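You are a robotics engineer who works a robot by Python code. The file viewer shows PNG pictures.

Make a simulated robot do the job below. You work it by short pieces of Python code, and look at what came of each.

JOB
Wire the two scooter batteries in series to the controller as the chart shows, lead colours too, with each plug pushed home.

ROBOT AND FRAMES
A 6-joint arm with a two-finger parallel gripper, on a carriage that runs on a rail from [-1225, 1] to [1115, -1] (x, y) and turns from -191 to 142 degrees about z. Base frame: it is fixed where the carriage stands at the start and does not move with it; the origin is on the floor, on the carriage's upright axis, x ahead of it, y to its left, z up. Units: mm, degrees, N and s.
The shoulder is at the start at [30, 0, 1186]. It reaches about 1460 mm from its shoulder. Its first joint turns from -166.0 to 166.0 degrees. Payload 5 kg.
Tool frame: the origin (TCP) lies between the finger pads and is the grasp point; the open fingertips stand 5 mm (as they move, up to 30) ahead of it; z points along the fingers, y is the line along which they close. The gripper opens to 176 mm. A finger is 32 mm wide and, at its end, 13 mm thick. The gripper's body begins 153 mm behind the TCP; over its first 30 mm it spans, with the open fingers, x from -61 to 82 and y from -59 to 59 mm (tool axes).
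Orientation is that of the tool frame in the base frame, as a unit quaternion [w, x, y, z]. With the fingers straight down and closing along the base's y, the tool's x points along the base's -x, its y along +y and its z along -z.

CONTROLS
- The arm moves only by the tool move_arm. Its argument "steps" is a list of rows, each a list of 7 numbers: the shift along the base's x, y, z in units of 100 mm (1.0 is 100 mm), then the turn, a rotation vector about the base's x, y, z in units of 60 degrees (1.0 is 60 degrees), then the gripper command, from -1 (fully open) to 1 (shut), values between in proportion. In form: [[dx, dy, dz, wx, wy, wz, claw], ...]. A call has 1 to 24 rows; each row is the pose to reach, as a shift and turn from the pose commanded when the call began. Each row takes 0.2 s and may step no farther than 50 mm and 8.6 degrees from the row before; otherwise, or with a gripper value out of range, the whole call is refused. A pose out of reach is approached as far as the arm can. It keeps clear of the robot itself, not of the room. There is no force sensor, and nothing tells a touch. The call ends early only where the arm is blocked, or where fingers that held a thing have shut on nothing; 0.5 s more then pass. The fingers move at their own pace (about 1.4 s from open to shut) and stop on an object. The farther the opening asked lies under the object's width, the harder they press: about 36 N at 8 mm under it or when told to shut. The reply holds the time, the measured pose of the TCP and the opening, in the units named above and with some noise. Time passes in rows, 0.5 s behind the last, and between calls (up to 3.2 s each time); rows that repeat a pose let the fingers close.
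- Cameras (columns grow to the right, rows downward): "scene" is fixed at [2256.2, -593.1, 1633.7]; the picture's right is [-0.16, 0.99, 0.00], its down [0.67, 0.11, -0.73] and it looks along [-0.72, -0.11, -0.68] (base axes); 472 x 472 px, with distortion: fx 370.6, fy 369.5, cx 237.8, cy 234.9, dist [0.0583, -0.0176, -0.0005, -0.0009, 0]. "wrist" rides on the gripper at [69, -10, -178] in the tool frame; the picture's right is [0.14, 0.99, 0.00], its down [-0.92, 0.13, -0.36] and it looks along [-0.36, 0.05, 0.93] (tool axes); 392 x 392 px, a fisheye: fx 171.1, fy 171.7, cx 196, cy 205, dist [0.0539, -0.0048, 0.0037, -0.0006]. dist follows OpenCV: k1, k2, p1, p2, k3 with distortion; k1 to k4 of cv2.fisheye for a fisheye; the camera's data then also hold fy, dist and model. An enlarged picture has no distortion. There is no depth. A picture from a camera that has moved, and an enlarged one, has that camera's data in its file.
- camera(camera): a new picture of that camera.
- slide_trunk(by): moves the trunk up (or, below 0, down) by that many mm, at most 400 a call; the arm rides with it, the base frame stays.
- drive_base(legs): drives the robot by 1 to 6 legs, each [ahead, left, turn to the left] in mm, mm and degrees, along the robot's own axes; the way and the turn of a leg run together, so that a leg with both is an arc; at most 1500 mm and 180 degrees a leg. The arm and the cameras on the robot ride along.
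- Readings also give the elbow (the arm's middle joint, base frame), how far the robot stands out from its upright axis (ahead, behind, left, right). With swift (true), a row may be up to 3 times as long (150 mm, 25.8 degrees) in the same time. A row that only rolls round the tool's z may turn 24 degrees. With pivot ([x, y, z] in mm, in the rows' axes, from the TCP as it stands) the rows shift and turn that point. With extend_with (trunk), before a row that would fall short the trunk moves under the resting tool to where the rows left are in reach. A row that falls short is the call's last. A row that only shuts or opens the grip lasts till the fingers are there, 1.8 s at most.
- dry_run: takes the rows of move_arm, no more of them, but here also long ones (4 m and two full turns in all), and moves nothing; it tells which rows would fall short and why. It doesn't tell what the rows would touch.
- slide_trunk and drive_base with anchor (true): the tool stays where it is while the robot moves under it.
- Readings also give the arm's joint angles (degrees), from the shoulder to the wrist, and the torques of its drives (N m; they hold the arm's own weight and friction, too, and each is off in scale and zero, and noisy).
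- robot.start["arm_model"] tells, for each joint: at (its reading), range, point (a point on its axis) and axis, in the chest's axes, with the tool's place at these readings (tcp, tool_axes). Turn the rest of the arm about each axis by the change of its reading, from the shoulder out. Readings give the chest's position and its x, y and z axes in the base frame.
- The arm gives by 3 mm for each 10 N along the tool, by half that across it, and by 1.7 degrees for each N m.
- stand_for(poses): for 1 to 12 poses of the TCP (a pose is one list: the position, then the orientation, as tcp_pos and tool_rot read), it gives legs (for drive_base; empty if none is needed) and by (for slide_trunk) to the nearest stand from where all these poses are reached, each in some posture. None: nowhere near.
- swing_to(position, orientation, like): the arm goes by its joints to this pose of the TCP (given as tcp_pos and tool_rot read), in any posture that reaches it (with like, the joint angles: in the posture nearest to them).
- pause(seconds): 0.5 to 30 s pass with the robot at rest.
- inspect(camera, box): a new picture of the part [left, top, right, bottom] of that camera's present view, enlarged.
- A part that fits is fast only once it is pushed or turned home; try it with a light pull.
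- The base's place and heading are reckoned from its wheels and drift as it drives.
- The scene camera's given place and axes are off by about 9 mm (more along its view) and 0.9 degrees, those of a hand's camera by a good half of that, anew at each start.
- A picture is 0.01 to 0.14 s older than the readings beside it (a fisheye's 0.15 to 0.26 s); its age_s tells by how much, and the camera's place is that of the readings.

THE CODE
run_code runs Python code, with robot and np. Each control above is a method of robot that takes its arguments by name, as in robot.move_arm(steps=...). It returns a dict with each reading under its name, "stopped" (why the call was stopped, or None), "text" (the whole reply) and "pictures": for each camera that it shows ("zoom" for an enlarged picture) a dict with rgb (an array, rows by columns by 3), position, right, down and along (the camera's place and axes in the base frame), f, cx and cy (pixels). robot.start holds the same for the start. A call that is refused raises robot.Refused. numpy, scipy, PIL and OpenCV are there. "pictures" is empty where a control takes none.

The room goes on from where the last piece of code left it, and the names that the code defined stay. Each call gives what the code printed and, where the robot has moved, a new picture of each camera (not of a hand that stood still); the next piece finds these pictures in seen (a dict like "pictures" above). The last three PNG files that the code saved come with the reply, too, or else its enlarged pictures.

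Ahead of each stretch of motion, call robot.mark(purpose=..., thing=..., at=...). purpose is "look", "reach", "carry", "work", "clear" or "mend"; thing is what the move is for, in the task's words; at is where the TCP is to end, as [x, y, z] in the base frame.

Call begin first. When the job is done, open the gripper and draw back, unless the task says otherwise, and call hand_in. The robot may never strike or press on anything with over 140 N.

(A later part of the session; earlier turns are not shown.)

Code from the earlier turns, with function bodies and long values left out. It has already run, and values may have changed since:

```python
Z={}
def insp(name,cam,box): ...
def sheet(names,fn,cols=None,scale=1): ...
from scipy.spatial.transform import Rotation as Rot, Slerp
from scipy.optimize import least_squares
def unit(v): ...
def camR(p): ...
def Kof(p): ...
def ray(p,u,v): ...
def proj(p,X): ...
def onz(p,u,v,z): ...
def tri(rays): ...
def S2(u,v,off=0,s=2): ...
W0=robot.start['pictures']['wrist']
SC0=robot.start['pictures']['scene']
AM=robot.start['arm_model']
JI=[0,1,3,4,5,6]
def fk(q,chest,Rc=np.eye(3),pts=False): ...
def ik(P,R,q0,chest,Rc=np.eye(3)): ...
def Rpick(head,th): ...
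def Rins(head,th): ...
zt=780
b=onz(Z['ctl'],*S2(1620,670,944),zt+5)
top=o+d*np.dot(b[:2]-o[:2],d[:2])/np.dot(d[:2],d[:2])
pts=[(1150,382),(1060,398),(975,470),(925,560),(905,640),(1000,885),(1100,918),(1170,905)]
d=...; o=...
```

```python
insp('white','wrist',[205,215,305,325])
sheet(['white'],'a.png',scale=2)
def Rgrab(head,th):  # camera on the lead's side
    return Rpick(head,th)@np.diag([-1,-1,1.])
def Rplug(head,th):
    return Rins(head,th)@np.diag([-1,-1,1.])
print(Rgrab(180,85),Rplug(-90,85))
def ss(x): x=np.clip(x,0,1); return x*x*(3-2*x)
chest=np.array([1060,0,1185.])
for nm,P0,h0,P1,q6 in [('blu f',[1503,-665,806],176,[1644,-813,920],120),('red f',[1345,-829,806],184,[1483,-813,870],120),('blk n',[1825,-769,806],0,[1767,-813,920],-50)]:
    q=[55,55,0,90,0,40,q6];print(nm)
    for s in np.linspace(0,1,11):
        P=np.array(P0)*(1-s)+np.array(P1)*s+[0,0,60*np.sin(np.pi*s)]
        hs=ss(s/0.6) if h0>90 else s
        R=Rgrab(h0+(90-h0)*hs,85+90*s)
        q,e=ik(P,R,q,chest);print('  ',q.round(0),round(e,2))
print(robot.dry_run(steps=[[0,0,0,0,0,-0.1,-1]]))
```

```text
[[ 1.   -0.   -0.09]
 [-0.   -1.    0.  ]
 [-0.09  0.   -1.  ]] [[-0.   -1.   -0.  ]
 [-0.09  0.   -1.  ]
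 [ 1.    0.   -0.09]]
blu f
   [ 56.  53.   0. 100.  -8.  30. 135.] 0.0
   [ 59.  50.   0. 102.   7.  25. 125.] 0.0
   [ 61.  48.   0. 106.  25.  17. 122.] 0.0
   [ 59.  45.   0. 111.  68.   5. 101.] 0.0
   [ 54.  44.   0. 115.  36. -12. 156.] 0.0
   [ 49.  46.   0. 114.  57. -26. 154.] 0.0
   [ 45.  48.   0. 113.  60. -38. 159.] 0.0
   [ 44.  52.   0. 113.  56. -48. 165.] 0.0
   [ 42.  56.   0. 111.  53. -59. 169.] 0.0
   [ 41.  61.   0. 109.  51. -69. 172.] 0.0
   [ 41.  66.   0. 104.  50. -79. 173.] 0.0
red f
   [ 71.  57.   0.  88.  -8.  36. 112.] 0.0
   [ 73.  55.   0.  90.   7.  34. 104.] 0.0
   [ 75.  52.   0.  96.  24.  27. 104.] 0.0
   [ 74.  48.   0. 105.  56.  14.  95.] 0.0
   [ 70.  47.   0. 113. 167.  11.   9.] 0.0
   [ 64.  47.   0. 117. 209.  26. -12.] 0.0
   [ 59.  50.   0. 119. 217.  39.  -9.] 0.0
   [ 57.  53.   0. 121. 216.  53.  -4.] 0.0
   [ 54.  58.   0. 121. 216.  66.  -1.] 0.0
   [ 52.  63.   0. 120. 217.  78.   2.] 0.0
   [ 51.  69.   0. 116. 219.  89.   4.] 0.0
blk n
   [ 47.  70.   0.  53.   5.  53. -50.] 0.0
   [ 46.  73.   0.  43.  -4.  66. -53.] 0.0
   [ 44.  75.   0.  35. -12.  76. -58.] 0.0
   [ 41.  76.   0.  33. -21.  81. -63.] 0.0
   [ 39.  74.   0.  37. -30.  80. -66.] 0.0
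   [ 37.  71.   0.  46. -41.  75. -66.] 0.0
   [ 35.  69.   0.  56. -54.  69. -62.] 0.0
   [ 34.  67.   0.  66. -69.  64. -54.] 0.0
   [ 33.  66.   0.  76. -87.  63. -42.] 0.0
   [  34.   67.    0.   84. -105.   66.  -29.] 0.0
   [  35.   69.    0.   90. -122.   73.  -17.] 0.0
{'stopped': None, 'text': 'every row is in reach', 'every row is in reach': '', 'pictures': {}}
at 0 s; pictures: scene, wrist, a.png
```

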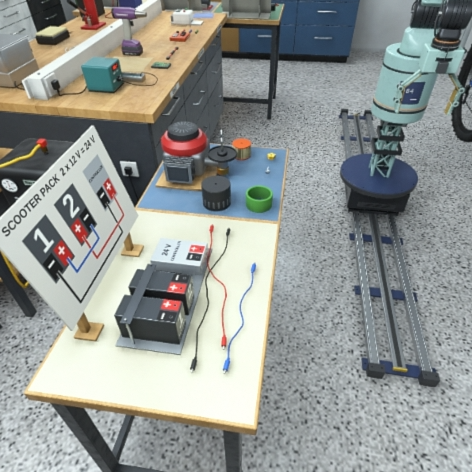

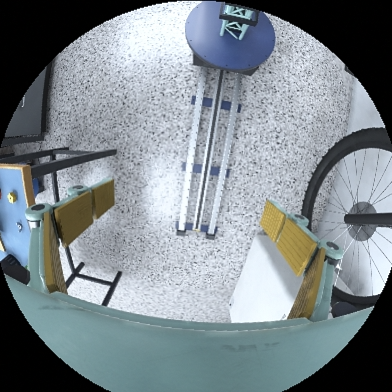

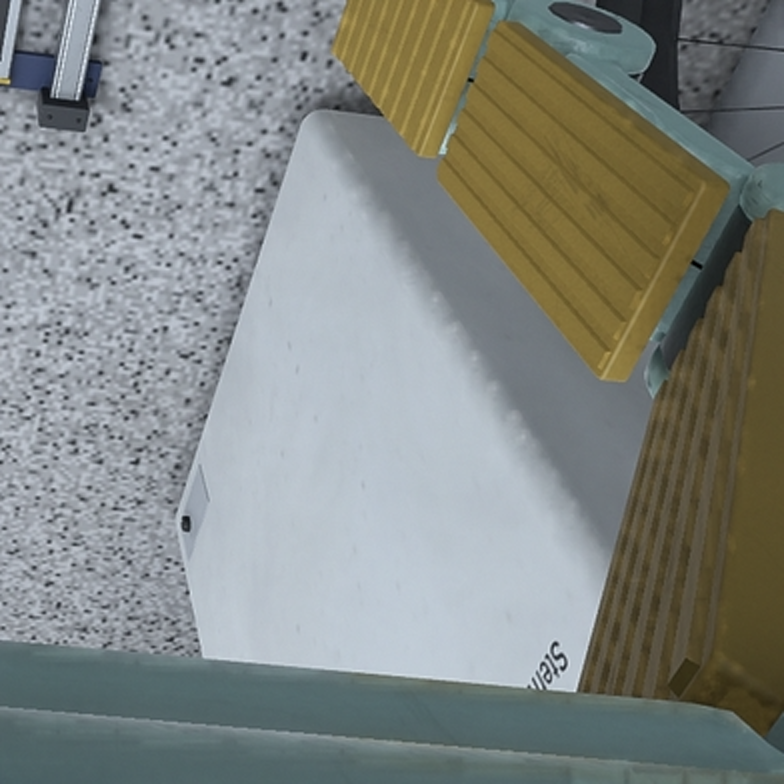

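```python
chest=np.array([780,0,1185.])
for nm,P0,h0,P1,q6 in [('blu f',[1503,-665,806],176,[1644,-813,920],120),('red f',[1345,-829,806],184,[1483,-813,870],120)]:
    q=[55,55,0,90,0,40,q6];print(nm)
    for s in np.linspace(0,1,11):
        P=np.array(P0)*(1-s)+np.array(P1)*s+[0,0,60*np.sin(np.pi*s)]
        hs=ss(s/0.6) if h0>90 else s
        R=Rgrab(h0+(90-h0)*hs,85+90*s)
        q,e=ik(P,R,q,chest);print('  ',q.round(0),round(e,2))
robot.mark(purpose='reach',thing='blue lead, first plug',at=[1503,-665,810])
r=robot.drive_base(legs=[[780,0,0]]);print(r['text'])
r=robot.camera(camera='wrist');print(r.keys(),r['text'])
```

```text
blu f
   [ 43.  65.   0.  68.  -4.  51. 144.] 0.0
   [ 45.  61.   0.  73.   3.  43. 143.] 0.0
   [ 45.  57.   0.  79.   8.  32. 155.] 0.0
   [ 44.  55.   0.  85.  -4.  19. 187.] 0.0
   [ 40.  54.   0.  86. -51.  18. 254.] 0.0
   [ 35.  57.   0.  83. -70.  31. 288.] 0.0
   [ 33.  60.   0.  79. -79.  40. 301.] 0.0
   [ 32.  62.   0.  78. -91.  46. 312.] 0.0
   [ 31.  66.   0.  76. -99.  53. 319.] 0.0
   [  30.   71.    0.   72. -106.   61.  323.] 0.0
   [  30.   76.    0.   66. -112.   68.  326.] 0.0
red f
   [ 56.  66.   0.  64.  -5.  53. 124.] 0.0
   [ 58.  63.   0.  69.   5.  46. 122.] 0.0
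   [ 58.  59.   0.  77.  14.  35. 131.] 0.0
   [ 57.  55.   0.  87.  17.  18. 151.] 0.0
   [ 52.  53.   0.  93. 117.  -8.  75.] 0.0
   [ 46.  54.   0.  94.  85. -23. 125.] 0.0
   [ 43.  57.   0.  94.  78. -35. 140.] 0.0
   [ 40.  59.   0.  95.  68. -44. 151.] 0.0
   [ 38.  63.   0.  94.  63. -55. 158.] 0.0
   [ 37.  68.   0.  92.  59. -65. 162.] 0.0
   [ 36.  73.   0.  88.  57. -74. 164.] 0.0
t: 7.5
tcp_pos: [1221.6, -99.0, 985.9]
tool_rot: [0.001, 0.004, 1.0, 0.0]
width: 176.0
joint angles: [7.9, 34.7, 0.0, 113.4, 0.0, 31.9, -7.9]
joint torques: [3.63, -58.89, 4.87, -28.83, 0.74, 0.07, -0.48]
elbow: [936.2, -60.6, 1696.3]
trunk travel left (down, up): [-153.0, 197.0]
robot x, y, heading: [506.5, -3.9, -0.5]
stands out: [841.0, 1960.0, 371.0, 247.0]
chest position: [503.2, 0.2, 1185.8]
chest axes: [[1.0, -0.005, 0.0], [0.005, 1.0, 0.0], [0.0, 0.0, 1.0]]
stopped in leg 1: the robot was blocked (the scanner: something stands in the base's way); the commanded pose is now the measured one
dict_keys(['stopped', 'text', 'taken', 'pictures']) taken
at 7 s; pictures: scene, wrist
```

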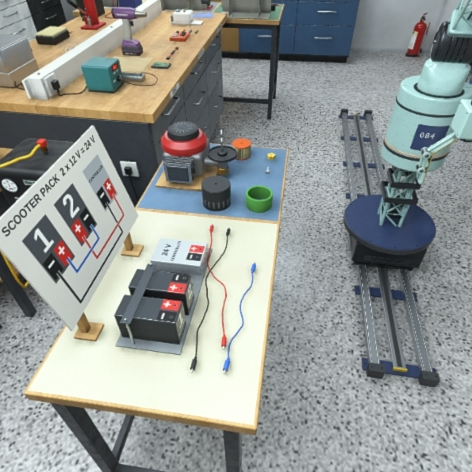

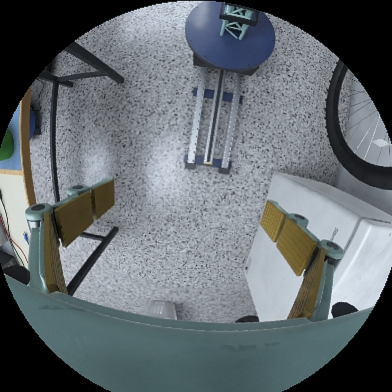

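```python
Z['W1']=r['pictures']['wrist']
print({a:b for a,b in Z['W1'].items() if a!='rgb'})
insp('s1','scene',[322,0,472,150]);insp('s2','scene',[322,130,472,280]);insp('s3','scene',[322,250,472,400])
insp('w1','wrist',[170,0,392,200])
sheet(['W1'],'a.png',scale=3)
sheet(['s1','s2'],'b.png',scale=2)
sheet(['s3','w1'],'c.png',scale=2)
def quat(R): q=Rot.from_matrix(R).as_quat(); return [float(q[3]),float(q[0]),float(q[1]),float(q[2])]
def pose(P,R): return [float(x) for x in P]+quat(R)
for ps in [[pose([1825,-769,806],Rgrab(0,85))],[pose([1503,-665,806],Rgrab(176,85))],[pose([1767,-813,920],Rplug(-90,85))]]:
    try: print(robot.stand_for(poses=ps))
    except Exception as e: print(e)
```

```text
{'position': array([1152.2, -107.6, 1163.7]), 'right': array([-0.13,  0.99, -0.  ]), 'down': array([0.92, 0.12, 0.36]), 'along': array([ 0.36,  0.05, -0.93]), 'f': 171.1, 'cx': 196.0, 'cy': 205.0, 'fy': 171.7, 'dist': array([ 0.05, -0.  ,  0.  , -0.  ]), 'model': 'fisheye', 'age_s': 0.184}
{'stopped': None, 'text': 'legs: [[606.7, 2.8, 0.0]]\nby: 0.0', 'legs': [[606.7, 2.8, 0.0]], 'by': 0.0, 'pictures': {}}
{'stopped': None, 'text': 'legs: [[445.8, 2.1, 0.0]]\nby: 0.0', 'legs': [[445.8, 2.1, 0.0]], 'by': 0.0, 'pictures': {}}
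{'stopped': None, 'text': 'legs: [[520.8, 2.4, 0.0]]\nby: 0.0', 'legs': [[520.8, 2.4, 0.0]], 'by': 0.0, 'pictures': {}}
at 7 s; pictures: scene, wrist, a.png, b.png, c.png
```

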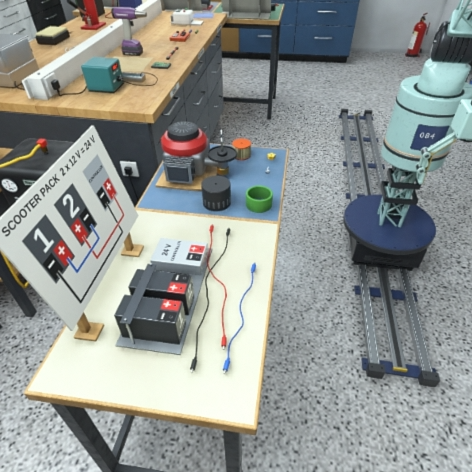

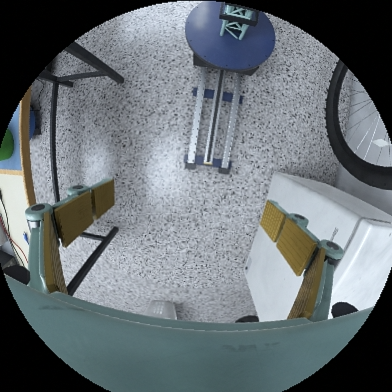

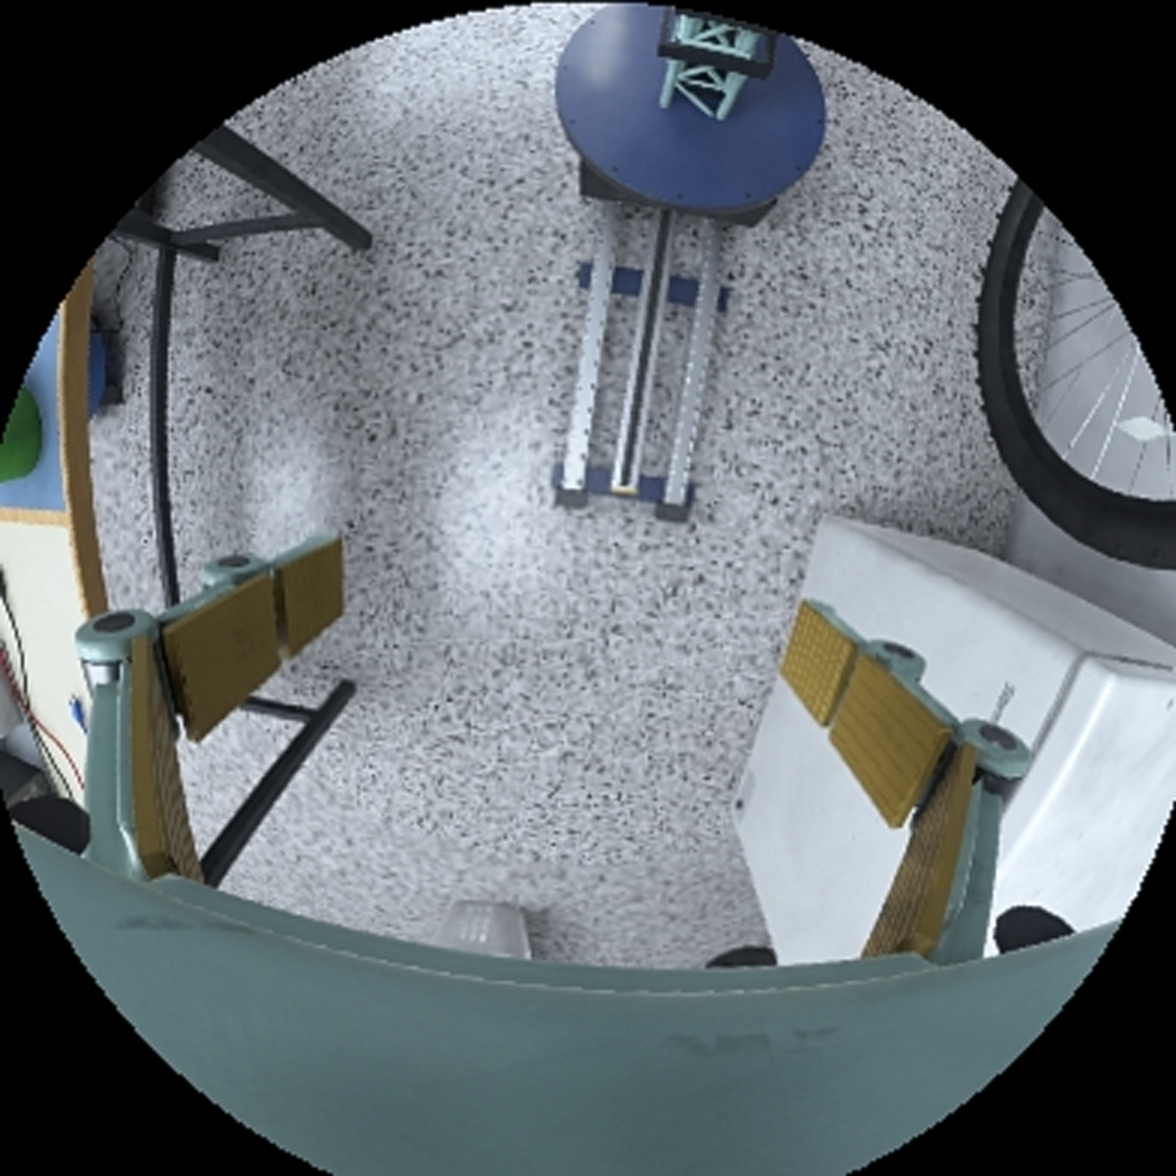

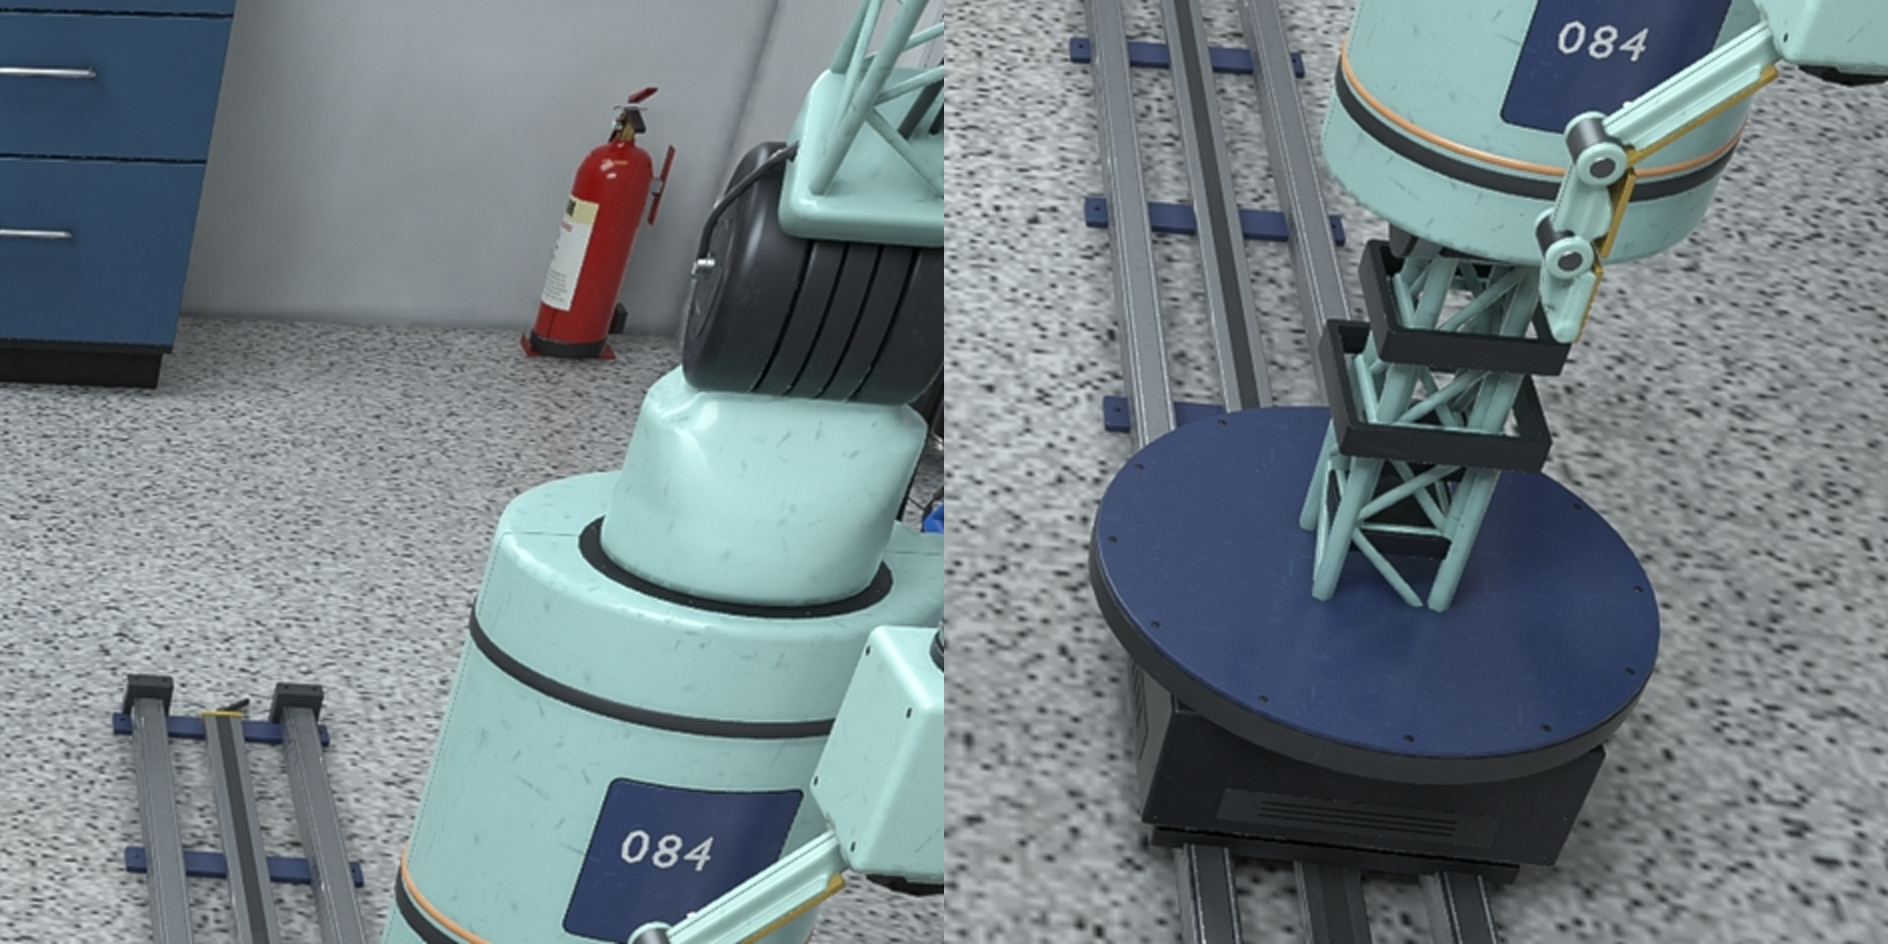

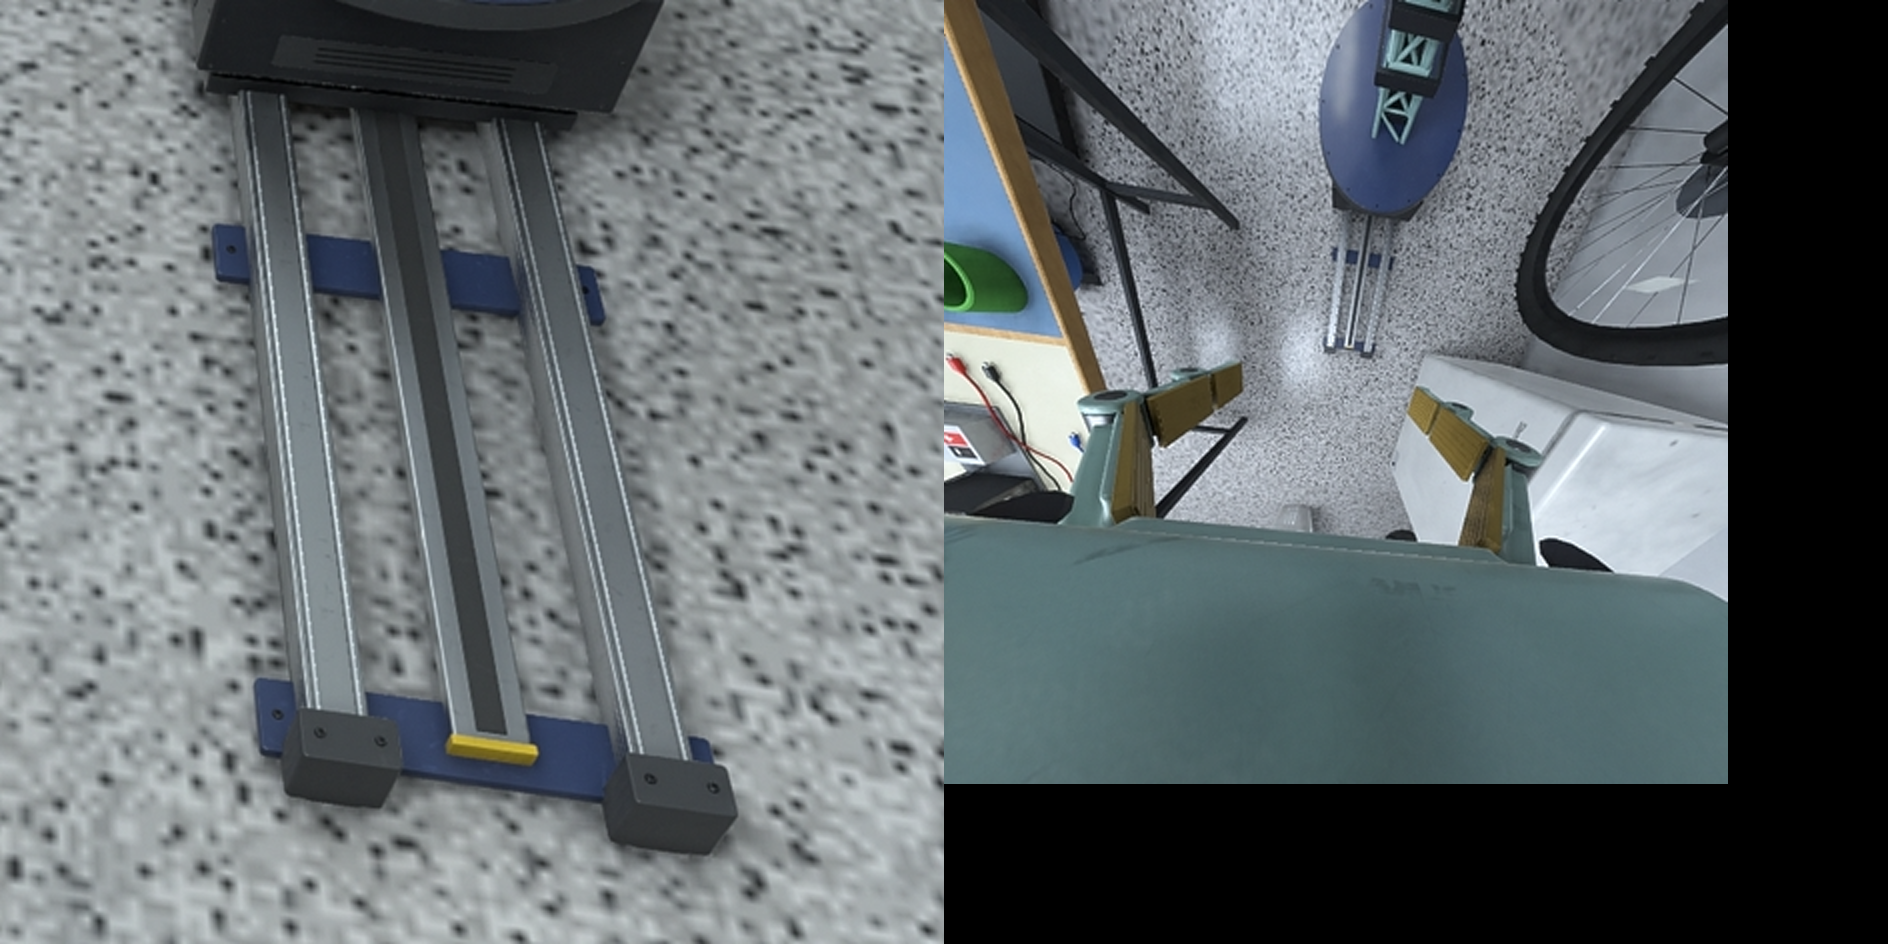

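```python
for p in [(880,100),(905,10),(858,210)]:
    o,d=ray(Z['bike_s'],*S2(*p))
    print([o+d*(y-o[1])/d[1] for y in (300,345)])
print('hub',tri([ray(Z['bike_w'],*S2(1545,411,944)),ray(Z['w1'],*S2(1708,158,944))]))
print('reflector',tri([ray(Z['bike_w'],*S2(1535,478,944)),ray(Z['w1'],*S2(1657,284,944))]))
for p in [(1728,416)]:
    o,d=ray(Z['bike_w'],*S2(*p,944));print('fork',o+d*(470-o[1])/d[1])
insp('s4','scene',[412,0,472,60]);insp('s5','scene',[412,55,472,115])
sheet(['s4','s5'],'b.png',scale=2)
for p in [(900,533),(944,535)]:
    print([onz(Z['s1'],*S2(*p),z) for z in (950,1000)])
```

```text
[array([-193.98,  300.  , 1017.2 ]), array([-317.43,  345.  ,  986.14])]
[array([-212.68,  300.  , 1078.62]), array([-337.07,  345.  , 1050.65])]
[array([-152.6 ,  300.  ,  945.21]), array([-273.97,  345.  ,  910.52])]
hub (array([799.15, 506.22, 710.25]), [np.float64(2.8121209963181495), np.float64(2.8121209963181584)])
reflector (array([995.99, 534.48, 744.29]), [np.float64(8.322512143637042), np.float64(8.322512143637182)])
fork [696.29 470.   931.52]
[array([360.16, 169.58, 950.  ]), array([ 498.82,  113.81, 1000.  ])]
[array([359.06, 200.43, 950.  ]), array([ 497.8,  142.4, 1000. ])]
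at 7 s; pictures: b.png
```

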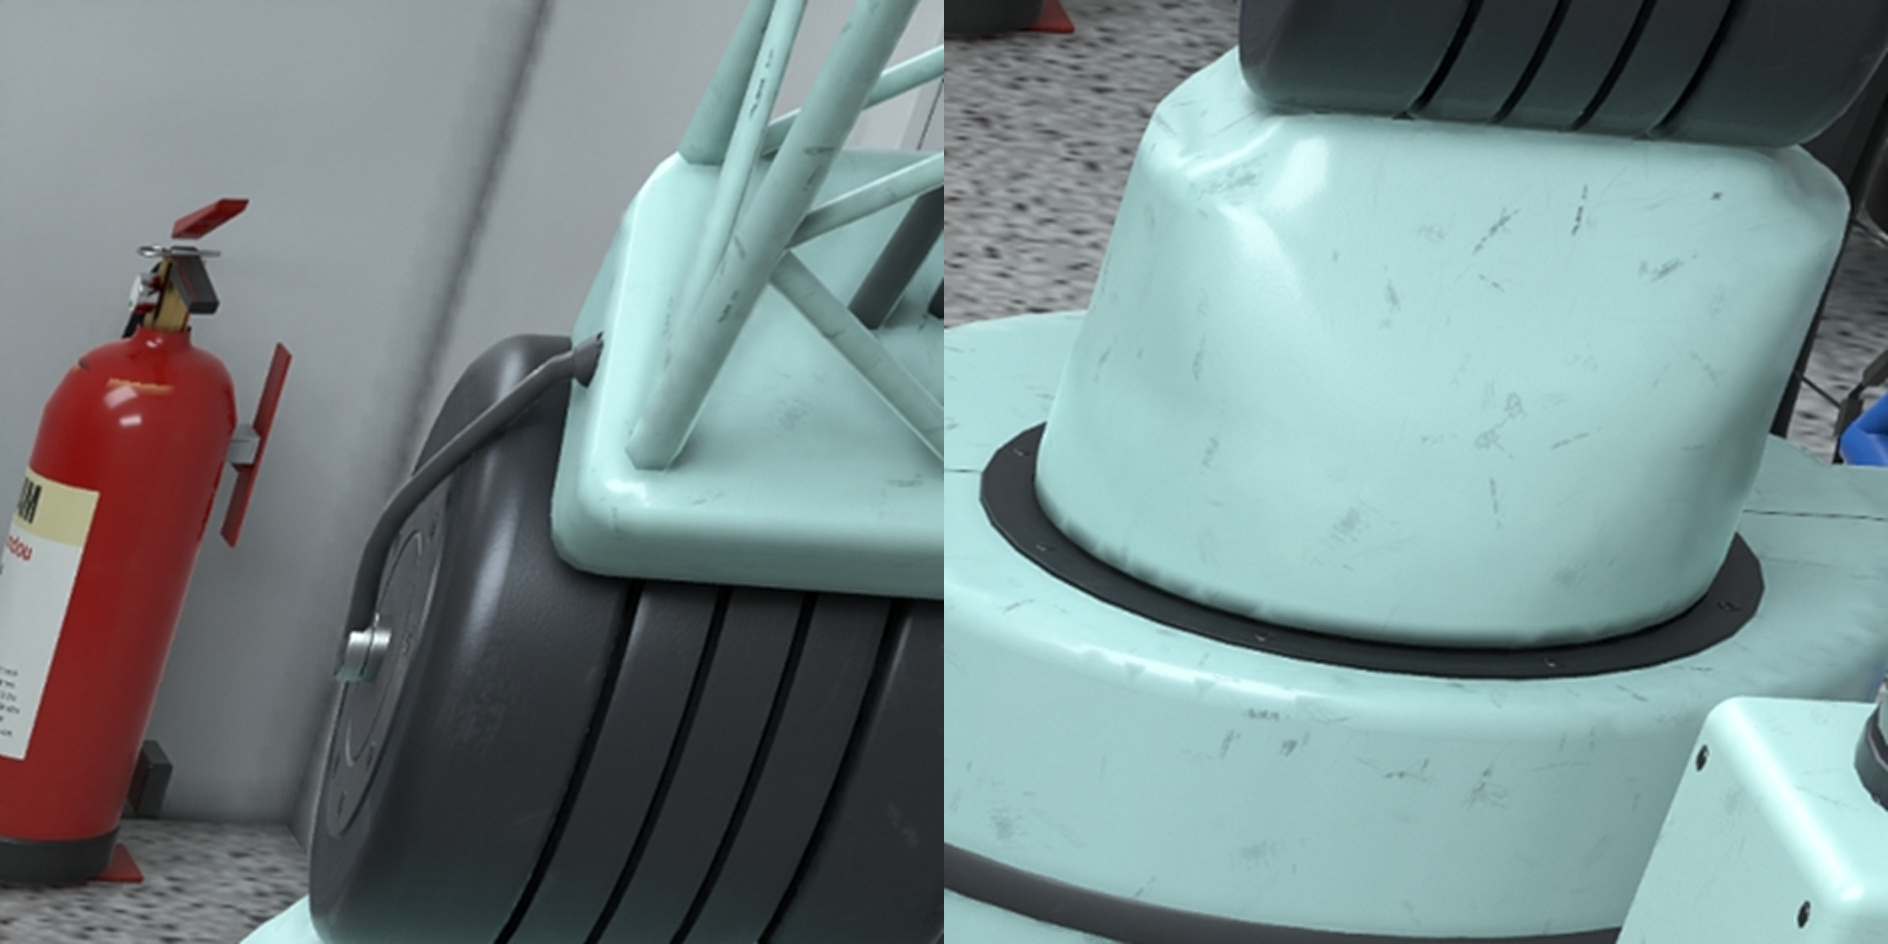

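```python
robot.mark(purpose='reach',thing='blue lead, first plug',at=[1503,-665,810])
r=robot.drive_base(legs=[[0,0,80]],anchor=True);print(r['text'])
insp('s1','scene',[322,0,472,150])
sheet(['s1'],'b.png',scale=2)
```

```text
t: 19.2
tcp_pos: [1220.6, -105.9, 986.1]
tool_rot: [0.001, 0.005, 1.0, 0.001]
width: 176.0
joint angles: [90.0, 36.3, 0.0, 109.5, 0.1, 34.2, -10.2]
joint torques: [3.14, -60.74, 4.54, -30.63, 0.9, 0.0, -0.6]
elbow: [923.2, -50.2, 1682.4]
trunk travel left (down, up): [-153.0, 197.0]
robot x, y, heading: [501.8, 0.1, 79.3]
stands out: [288.0, 494.0, 1951.0, 851.0]
chest position: [503.1, 0.0, 1185.8]
chest axes: [[0.1853, 0.9827, 0.0002], [-0.9827, 0.1853, 0.0], [0.0, -0.0002, 1.0]]
at 19 s; pictures: scene, wrist, b.png
```

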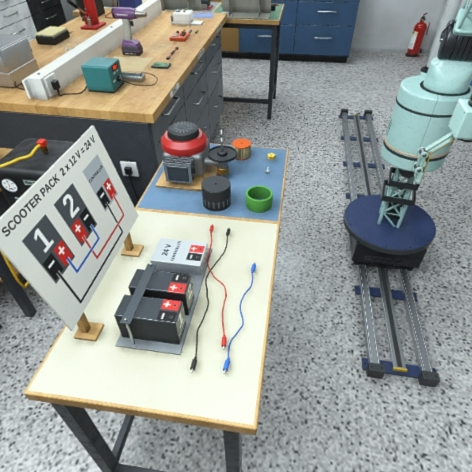

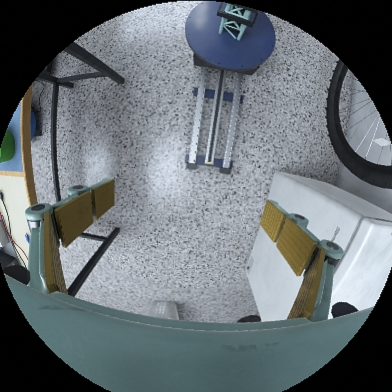

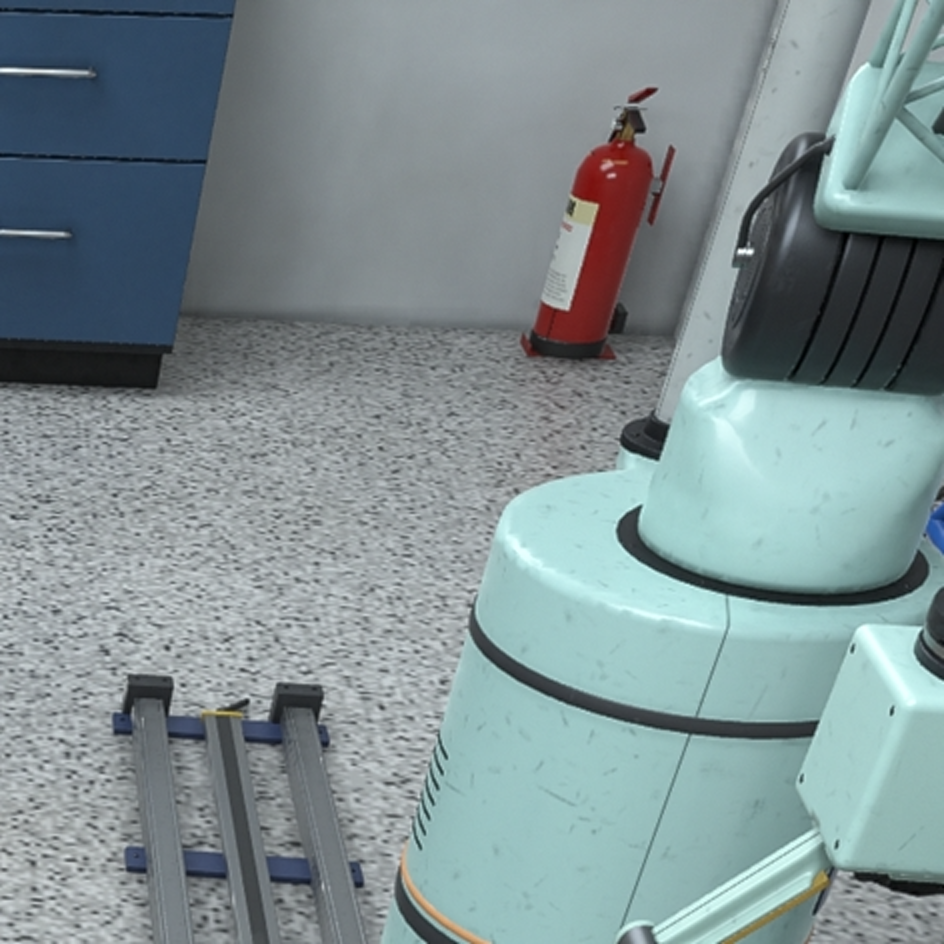

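```python
def Rax(ax,deg): return Rot.from_euler(ax,deg,degrees=True).as_matrix()
Rc=Rax('z',79.3)
for X,b in [(850,8),(1100,18)]:
  chest=np.array([X,0,1185.])
  for nm,P0,h0,P1,q6 in [('blu f',[1503,-665,806],176,[1644,-813,920],120),('red f',[1345,-829,806],184,[1483,-813,870],120),('blk n',[1825,-769,806],0,[1767,-813,920],-50)]:
    if X<1000 and h0<90: continue
    q=[135,55,0,90,0,40,q6];print(X,nm);Q=[]
    for s in np.linspace(0,1,21):
        P=np.array(P0)*(1-s)+np.array(P1)*s+[0,0,50*np.sin(np.pi*s)]
        R=Rax('y',(b if h0>90 else 0)*np.sin(np.pi*s))@Rax('x',-90*s)@Rgrab(h0+(90-h0)*s,85)
        q,e=ik(P,R,q,chest,Rc);Q.append(np.r_[q,e])
    Q=np.array(Q);print(Q[::2].round(0),np.abs(np.diff(Q,axis=0)).max(0))
```

```text
850 blu f
[[ 125.   64.    0.   71.   -4.   50.  141.    0.]
 [ 123.   62.    0.   71.  -15.   47.  160.    0.]
 [ 120.   61.    0.   72.  -26.   46.  178.    0.]
 [ 118.   60.    0.   73.  -37.   46.  197.    0.]
 [ 116.   60.    0.   74.  -50.   45.  216.    0.]
 [ 115.   61.    0.   75.  -62.   46.  236.    0.]
 [ 114.   62.    0.   77.  -76.   47.  257.    0.]
 [ 113.   64.    0.   77.  -88.   50.  278.    0.]
 [ 112.   66.    0.   77. -100.   55.  298.    0.]
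 [ 112.   70.    0.   75. -109.   61.  315.    0.]
 [ 112.   75.    0.   71. -116.   68.  329.    0.]] [ 1.27  2.46  0.    2.34  6.62  3.53 10.49  0.  ]
850 red f
[[ 138.   66.    0.   64.   -6.   52.  121.    0.]
 [ 135.   63.    0.   70.  -15.   45.  140.    0.]
 [ 132.   61.    0.   75.  -28.   40.  163.    0.]
 [ 130.   59.    0.   79.  -43.   37.  187.    0.]
 [ 127.   58.    0.   83.  -60.   35.  214.    0.]
 [ 125.   58.    0.   87.  -78.   36.  243.    0.]
 [ 123.   59.    0.   91.  -94.   40.  269.    0.]
 [ 122.   61.    0.   93. -108.   47.  293.    0.]
 [ 120.   64.    0.   94. -117.   56.  314.    0.]
 [ 119.   68.    0.   94. -123.   65.  332.    0.]
 [ 118.   72.    0.   91. -127.   75.  347.    0.]] [ 1.45  2.5   0.    3.05  9.    4.89 14.02  0.  ]
1100 blu f
[[ 138.   54.    0.   97.   -8.   32.  132.    0.]
 [ 134.   53.    0.   98.  -26.   32.  160.    0.]
 [ 130.   52.    0.   98.  -42.   34.  185.    0.]
 [ 127.   52.    0.   99.  -56.   37.  208.    0.]
 [ 125.   52.    0.  100.  -70.   40.  229.    0.]
 [ 124.   52.    0.  102.  -84.   43.  251.    0.]
 [ 123.   53.    0.  104.  -97.   46.  273.    0.]
 [ 122.   55.    0.  106. -110.   52.  295.    0.]
 [ 122.   58.    0.  107. -121.   59.  317.    0.]
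 [ 123.   62.    0.  106. -128.   68.  336.    0.]
 [ 123.   66.    0.  103. -132.   78.  352.    0.]] [ 1.99  2.47  0.    1.76  8.89  4.79 14.07  0.  ]
1100 red f
[[ 152.   59.    0.   84.   -8.   39.  110.    0.]
 [ 148.   56.    0.   90.  -24.   33.  137.    0.]
 [ 144.   54.    0.   94.  -45.   30.  168.    0.]
 [ 141.   53.    0.   99.  -66.   31.  199.    0.]
 [ 139.   52.    0.  103.  -85.   34.  228.    0.]
 [ 137.   53.    0.  107. -103.   38.  256.    0.]
 [ 135.   54.    0.  111. -117.   45.  282.    0.]
 [ 134.   56.    0.  114. -129.   54.  305.    0.]
 [ 134.   59.    0.  116. -137.   65.  326.    0.]
 [ 133.   64.    0.  117. -142.   77.  345.    0.]
 [ 133.   69.    0.  115. -144.   88.  362.    0.]] [ 1.92  2.76  0.    2.78 10.62  5.97 15.68  0.  ]
1100 blk n
[[ 128.   72.    0.   50.    5.   55.  -52.    0.]
 [ 127.   66.    0.   60.   -3.   44.  -55.    0.]
 [ 126.   62.    0.   68.  -13.   35.  -55.    0.]
 [ 124.   60.    0.   74.  -30.   29.  -48.    0.]
 [ 123.   58.    0.   80.  -54.   25.  -34.    0.]
 [ 121.   57.    0.   84.  -79.   27.  -19.    0.]
 [ 120.   57.    0.   88.  -97.   34.   -9.    0.]
 [ 119.   59.    0.   90. -109.   42.   -6.    0.]
 [ 118.   62.    0.   91. -117.   52.   -8.    0.]
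 [ 117.   65.    0.   91. -121.   62.  -12.    0.]
 [ 117.   69.    0.   89. -124.   72.  -17.    0.]] [ 0.76  2.82  0.    5.31 12.87  5.66  8.13  0.  ]
at 19 s; pictures: none, as the robot has not moved
```

```python
h=np.radians(79.3);D=600
robot.mark(purpose='reach',thing='blue lead, first plug',at=[1503,-665,810])
r=robot.drive_base(legs=[[D*np.cos(h),-D*np.sin(h),0],[0,0,-22]]);print(r['text'])
```

```text
t: 24.1
tcp_pos: [1730.6, -373.0, 986.0]
tool_rot: [0.001, 0.203, 0.979, 0.002]
width: 176.0
joint angles: [90.1, 36.3, 0.0, 109.4, 0.3, 34.2, -10.4]
joint torques: [5.34, -59.84, 4.7, -30.61, 1.05, 0.02, -0.76]
elbow: [1477.6, -206.7, 1684.2]
trunk travel left (down, up): [-153.0, 197.0]
robot x, y, heading: [1108.8, -0.2, 56.4]
stands out: [252.0, 1523.0, 2218.0, 786.0]
chest position: [1109.7, -1.0, 1185.5]
chest axes: [[0.5501, 0.8351, -0.0001], [-0.8351, 0.5501, -0.0001], [0.0, 0.0001, 1.0]]
at 24 s; pictures: scene, wrist
```

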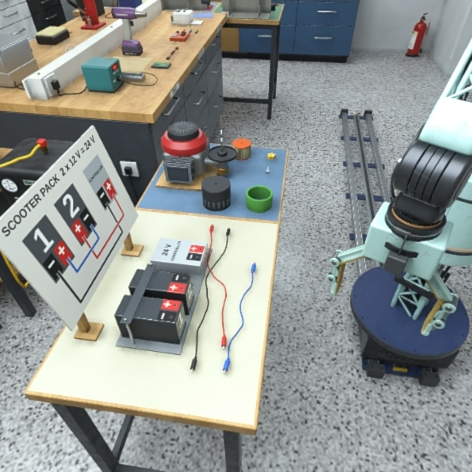

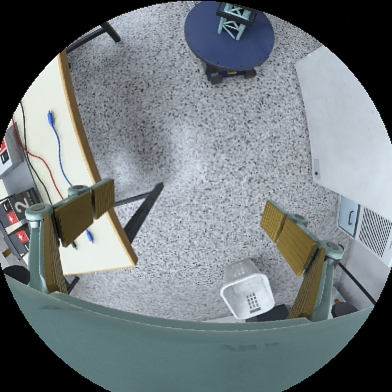

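```python
last=r
def Rq(q): return Rot.from_quat([q[1],q[2],q[3],q[0]]).as_matrix()
A=[]
for i in range(8):
    p=robot.camera(camera='wrist')['pictures']['wrist'];A.append(np.r_[p['position'],p['along']*1000,p['right']*1000])
print(np.array(A))
Z['A']=p
for rr,pp in [(robot.start,W0),(last,p)]:
    Rt=Rq(rr['tool_rot']);print((Rt.T@(pp['position']-rr['tcp_pos'])).round(2),(Rt.T@camR(pp)).round(4).tolist())
insp('A_s1','scene',[315,230,393,308]);insp('A_s2','scene',[394,265,472,343])
insp('A_w1','wrist',[30,90,110,170]);insp('A_w2','wrist',[70,205,150,285])
for n in ['A_w1','A_w2']: print(Z[n]['f'])
sheet(['A_s1','A_s2'],'a.png',scale=2);sheet(['A_w1','A_w2'],'b.png',scale=2)
```

```text
[[1663.7 -355.3 1164.6  351.   -93.3 -931.7  266.   963.9    3.7]
 [1663.7 -355.3 1164.6  351.   -93.3 -931.7  266.   963.9    3.7]
 [1663.7 -355.3 1164.6  351.   -93.3 -931.7  266.   963.9    3.7]
 [1663.7 -355.3 1164.6  351.   -93.3 -931.7  266.   963.9    3.7]
 [1663.7 -355.3 1164.6  351.   -93.3 -931.7  266.   963.9    3.7]
 [1663.7 -355.3 1164.6  351.   -93.3 -931.7  266.   963.9    3.7]
 [1663.7 -355.3 1164.6  351.   -93.3 -931.7  266.   963.9    3.7]
 [1663.7 -355.3 1164.6  351.   -93.3 -931.7  266.   963.9    3.7]]
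[  69.4   -8.9 -176.2] [[0.1386, -0.923, -0.3588], [0.9904, 0.1289, 0.0506], [-0.0005, -0.3624, 0.932]]
[  68.22   -9.59 -178.72] [[0.1392, -0.9232, -0.3581], [0.9902, 0.13, 0.0499], [0.0004, -0.3616, 0.9323]]
356.5
585.6
at 24 s; pictures: a.png, b.png
```

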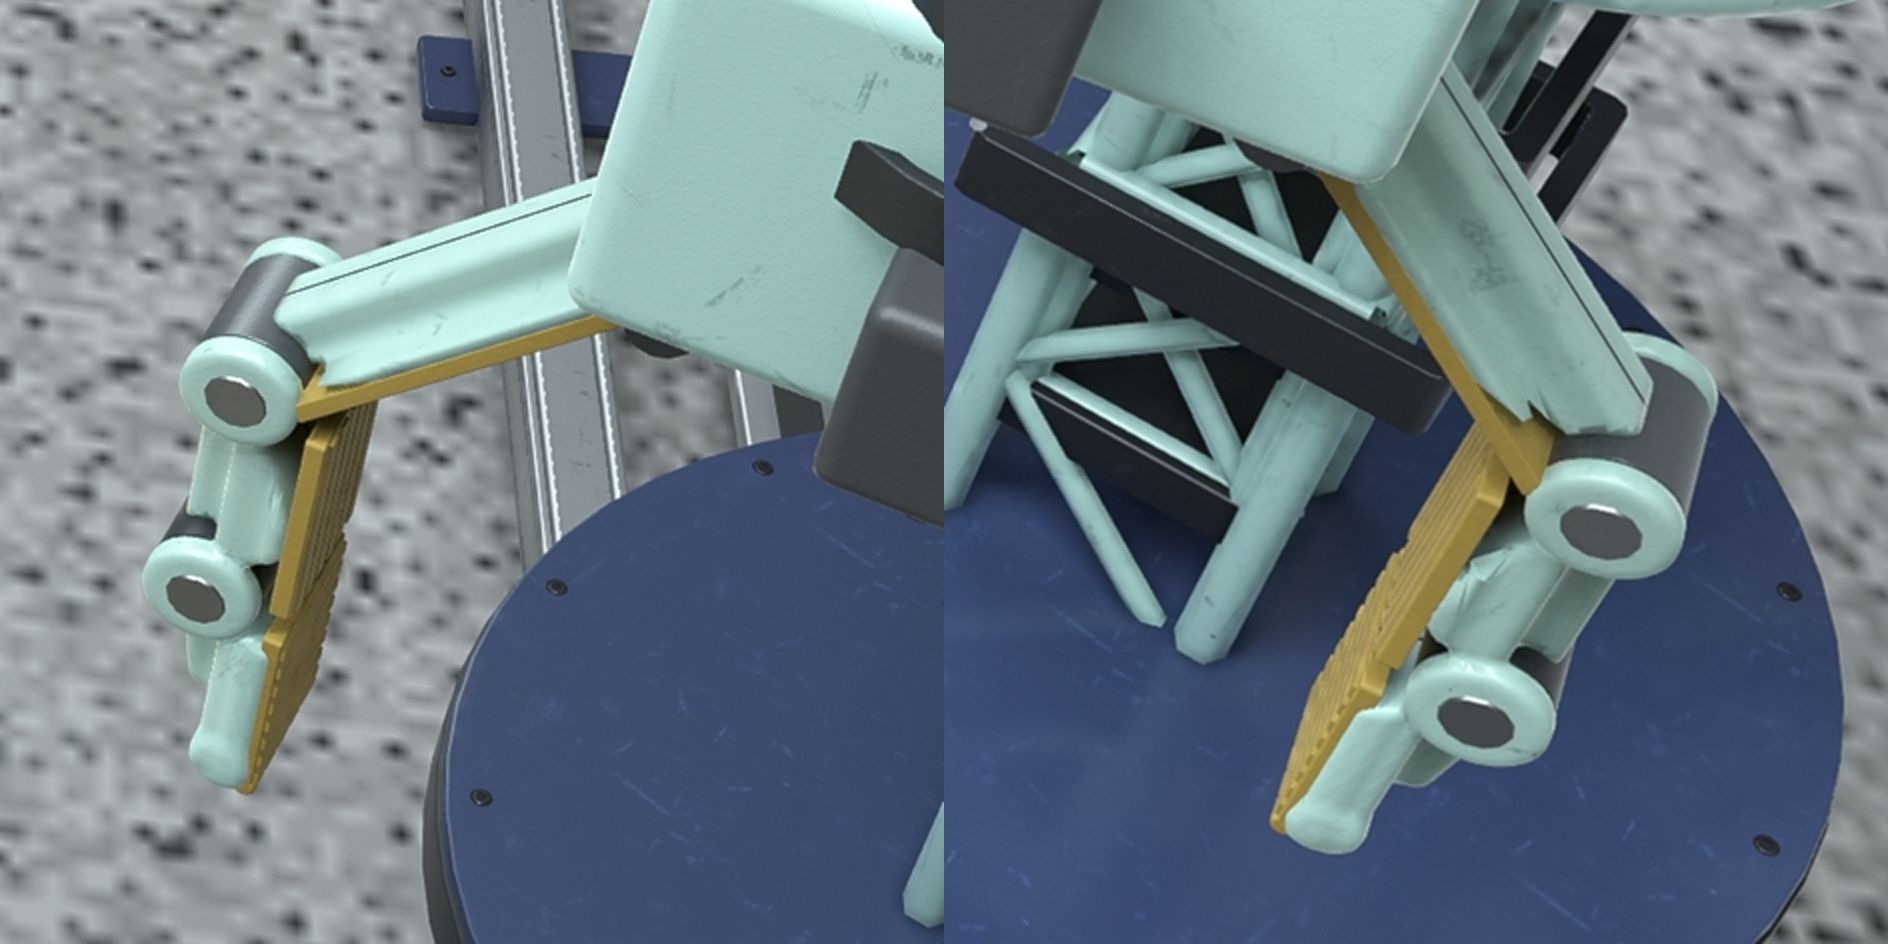

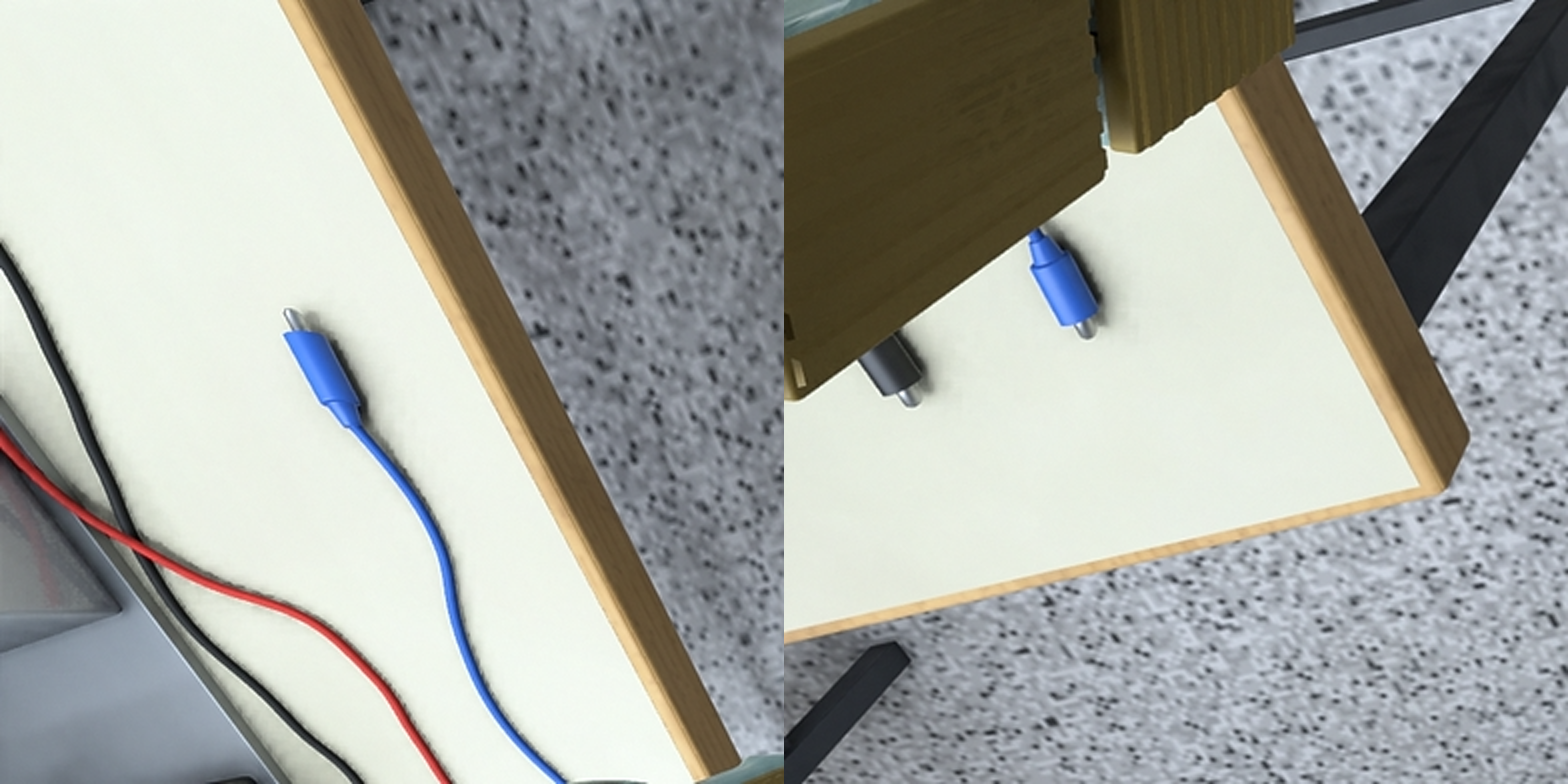

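```python
RCT=Rot.from_matrix(np.array([[0.1387,-0.9231,-0.3587],[0.9903,0.1291,0.0505],[-0.0003,-0.3622,0.9321]])).as_matrix()
PCT=np.array([69.,-9.6,-177.8])
def ortho(R): return Rot.from_matrix(R).as_matrix()
def toolof(p):
    Rt=ortho(camR(p))@RCT.T; return np.array(p['position'])-Rt@PCT,Rt
def now(): return toolof(robot.camera(camera='wrist')['pictures']['wrist'])
CMD=list(now());WID=[176.]
LOG=[]
def claw(w): return float(np.clip(1-w/88.,-1,1))
def rows_of(path):
    return [[float(x) for x in np.r_[(P-CMD[0])/100,Rot.from_matrix(R@CMD[1].T).as_rotvec(degrees=True)/60,claw(w)]] for P,R,w in path]
def check(path,show=True):
    q=np.array(last['joint angles']);ch=np.array(last['chest position']);Rc=np.array(last['chest axes']).T;Q=[np.r_[q,0]]
    for P,R,w in path:
        q,e=ik(P,R,q,ch,Rc);Q.append(np.r_[q,e])
    Q=np.array(Q);pp=[(CMD[0],CMD[1],0)]+list(path)
    st=max(np.linalg.norm(a[0]-b[0]) for a,b in zip(pp,pp[1:]));an=max(np.degrees(Rot.from_matrix(a[1]@b[1].T).magnitude()) for a,b in zip(pp,pp[1:]))
    if show: print('rows',len(path),'step',round(st,1),round(an,1),'qmin',Q.min(0).round(0),'qmax',Q.max(0).round(0),'dq',np.abs(np.diff(Q,axis=0)).max(0).round(0),robot.dry_run(steps=rows_of(path))['text'])
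    return Q
def go(path):
    global last
    r=robot.move_arm(steps=rows_of(path));last=r
    CMD[0],CMD[1],WID[0]=np.array(path[-1][0],float),path[-1][1],path[-1][2]
    P,R=now();LOG.append((r['tcp_pos'],r['tool_rot'],P,R,CMD[0].copy(),CMD[1].copy()))
    print('t',r['t'],'P',P,'err',P-CMD[0],'rot err',Rot.from_matrix(R@CMD[1].T).as_rotvec(degrees=True),'w',r['width'],'q',r['joint angles'],'tq',r['joint torques'],'chest z',r['chest position'][2])
    if r['stopped']: print('STOPPED',r['text']);CMD[0],CMD[1]=P,R
    return r
def line(P1,R1=None,w1=None,n=8,P0=None,R0=None,w0=None,ease=True):
    P0=CMD[0] if P0 is None else np.array(P0,float);R0=CMD[1] if R0 is None else R0;w0=WID[0] if w0 is None else w0
    R1=R0 if R1 is None else R1;w1=w0 if w1 is None else w1
    rv=Rot.from_matrix(R1@R0.T).as_rotvec();out=[]
    for i in range(1,n+1):
        s=i/n; s=0.5*s+0.5*ss(s) if ease else s
        out.append((P0+(np.array(P1,float)-P0)*s,Rot.from_rotvec(rv*s).as_matrix()@R0,w0+(w1-w0)*s))
    return out
def zoomat(name,cam,X,half=None,p=None):
    p=p or robot.camera(camera=cam)['pictures'][cam]
    u,v=proj(p,X)[0];N=p['rgb'].shape[0];half=half or (33 if cam=='wrist' else 39)
    u=float(np.clip(u,half,N-half));v=float(np.clip(v,half,N-half))
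    z=insp(name,cam,[round(u-half),round(v-half),round(u-half)+2*half,round(v-half)+2*half]);z['cam']=cam;z['w']=last['width']
    return z
path=line([1625,-605,965],Rgrab(-100,88),140,n=13)
check(path)
robot.mark(purpose='reach',thing='blue lead, first plug',at=[1503,-665,810])
go(path)
zoomat('B1','wrist',[1745,-845,880]);zoomat('B2','wrist',[1655,-845,880]);zoomat('B3','wrist',[1495,-845,828]);zoomat('B4','wrist',[1490,-675,786]);zoomat('B5','wrist',[1810,-740,786]);zoomat('B6','wrist',[1335,-810,786])
sheet(['B1','B2'],'a.png',scale=2);sheet(['B3','B4'],'b.png',scale=2);sheet(['B5','B6'],'c.png',scale=2)
```

```text
rows 13 step 24.6 7.4 qmin [ 90.  36.   0. 100.  -2.  34. -10.   0.] qmax [108.  42.   0. 109.   0.  37.  51.   0.] dq [2. 1. 0. 1. 0. 0. 6. 0.] every row is in reach
t 27.3 P [1624.   -603.7   965.09] err [-1.    1.3   0.09] rot err [ 0.09 -0.07 -0.02] w 141.1 q [107.7, 41.9, 0.0, 99.9, -2.3, 36.9, 50.6] tq [3.14, -68.41, 6.33, -30.77, 0.85, -0.02, -0.48] chest z 1185.5
at 27 s; pictures: scene, wrist, a.png, b.png, c.png
```

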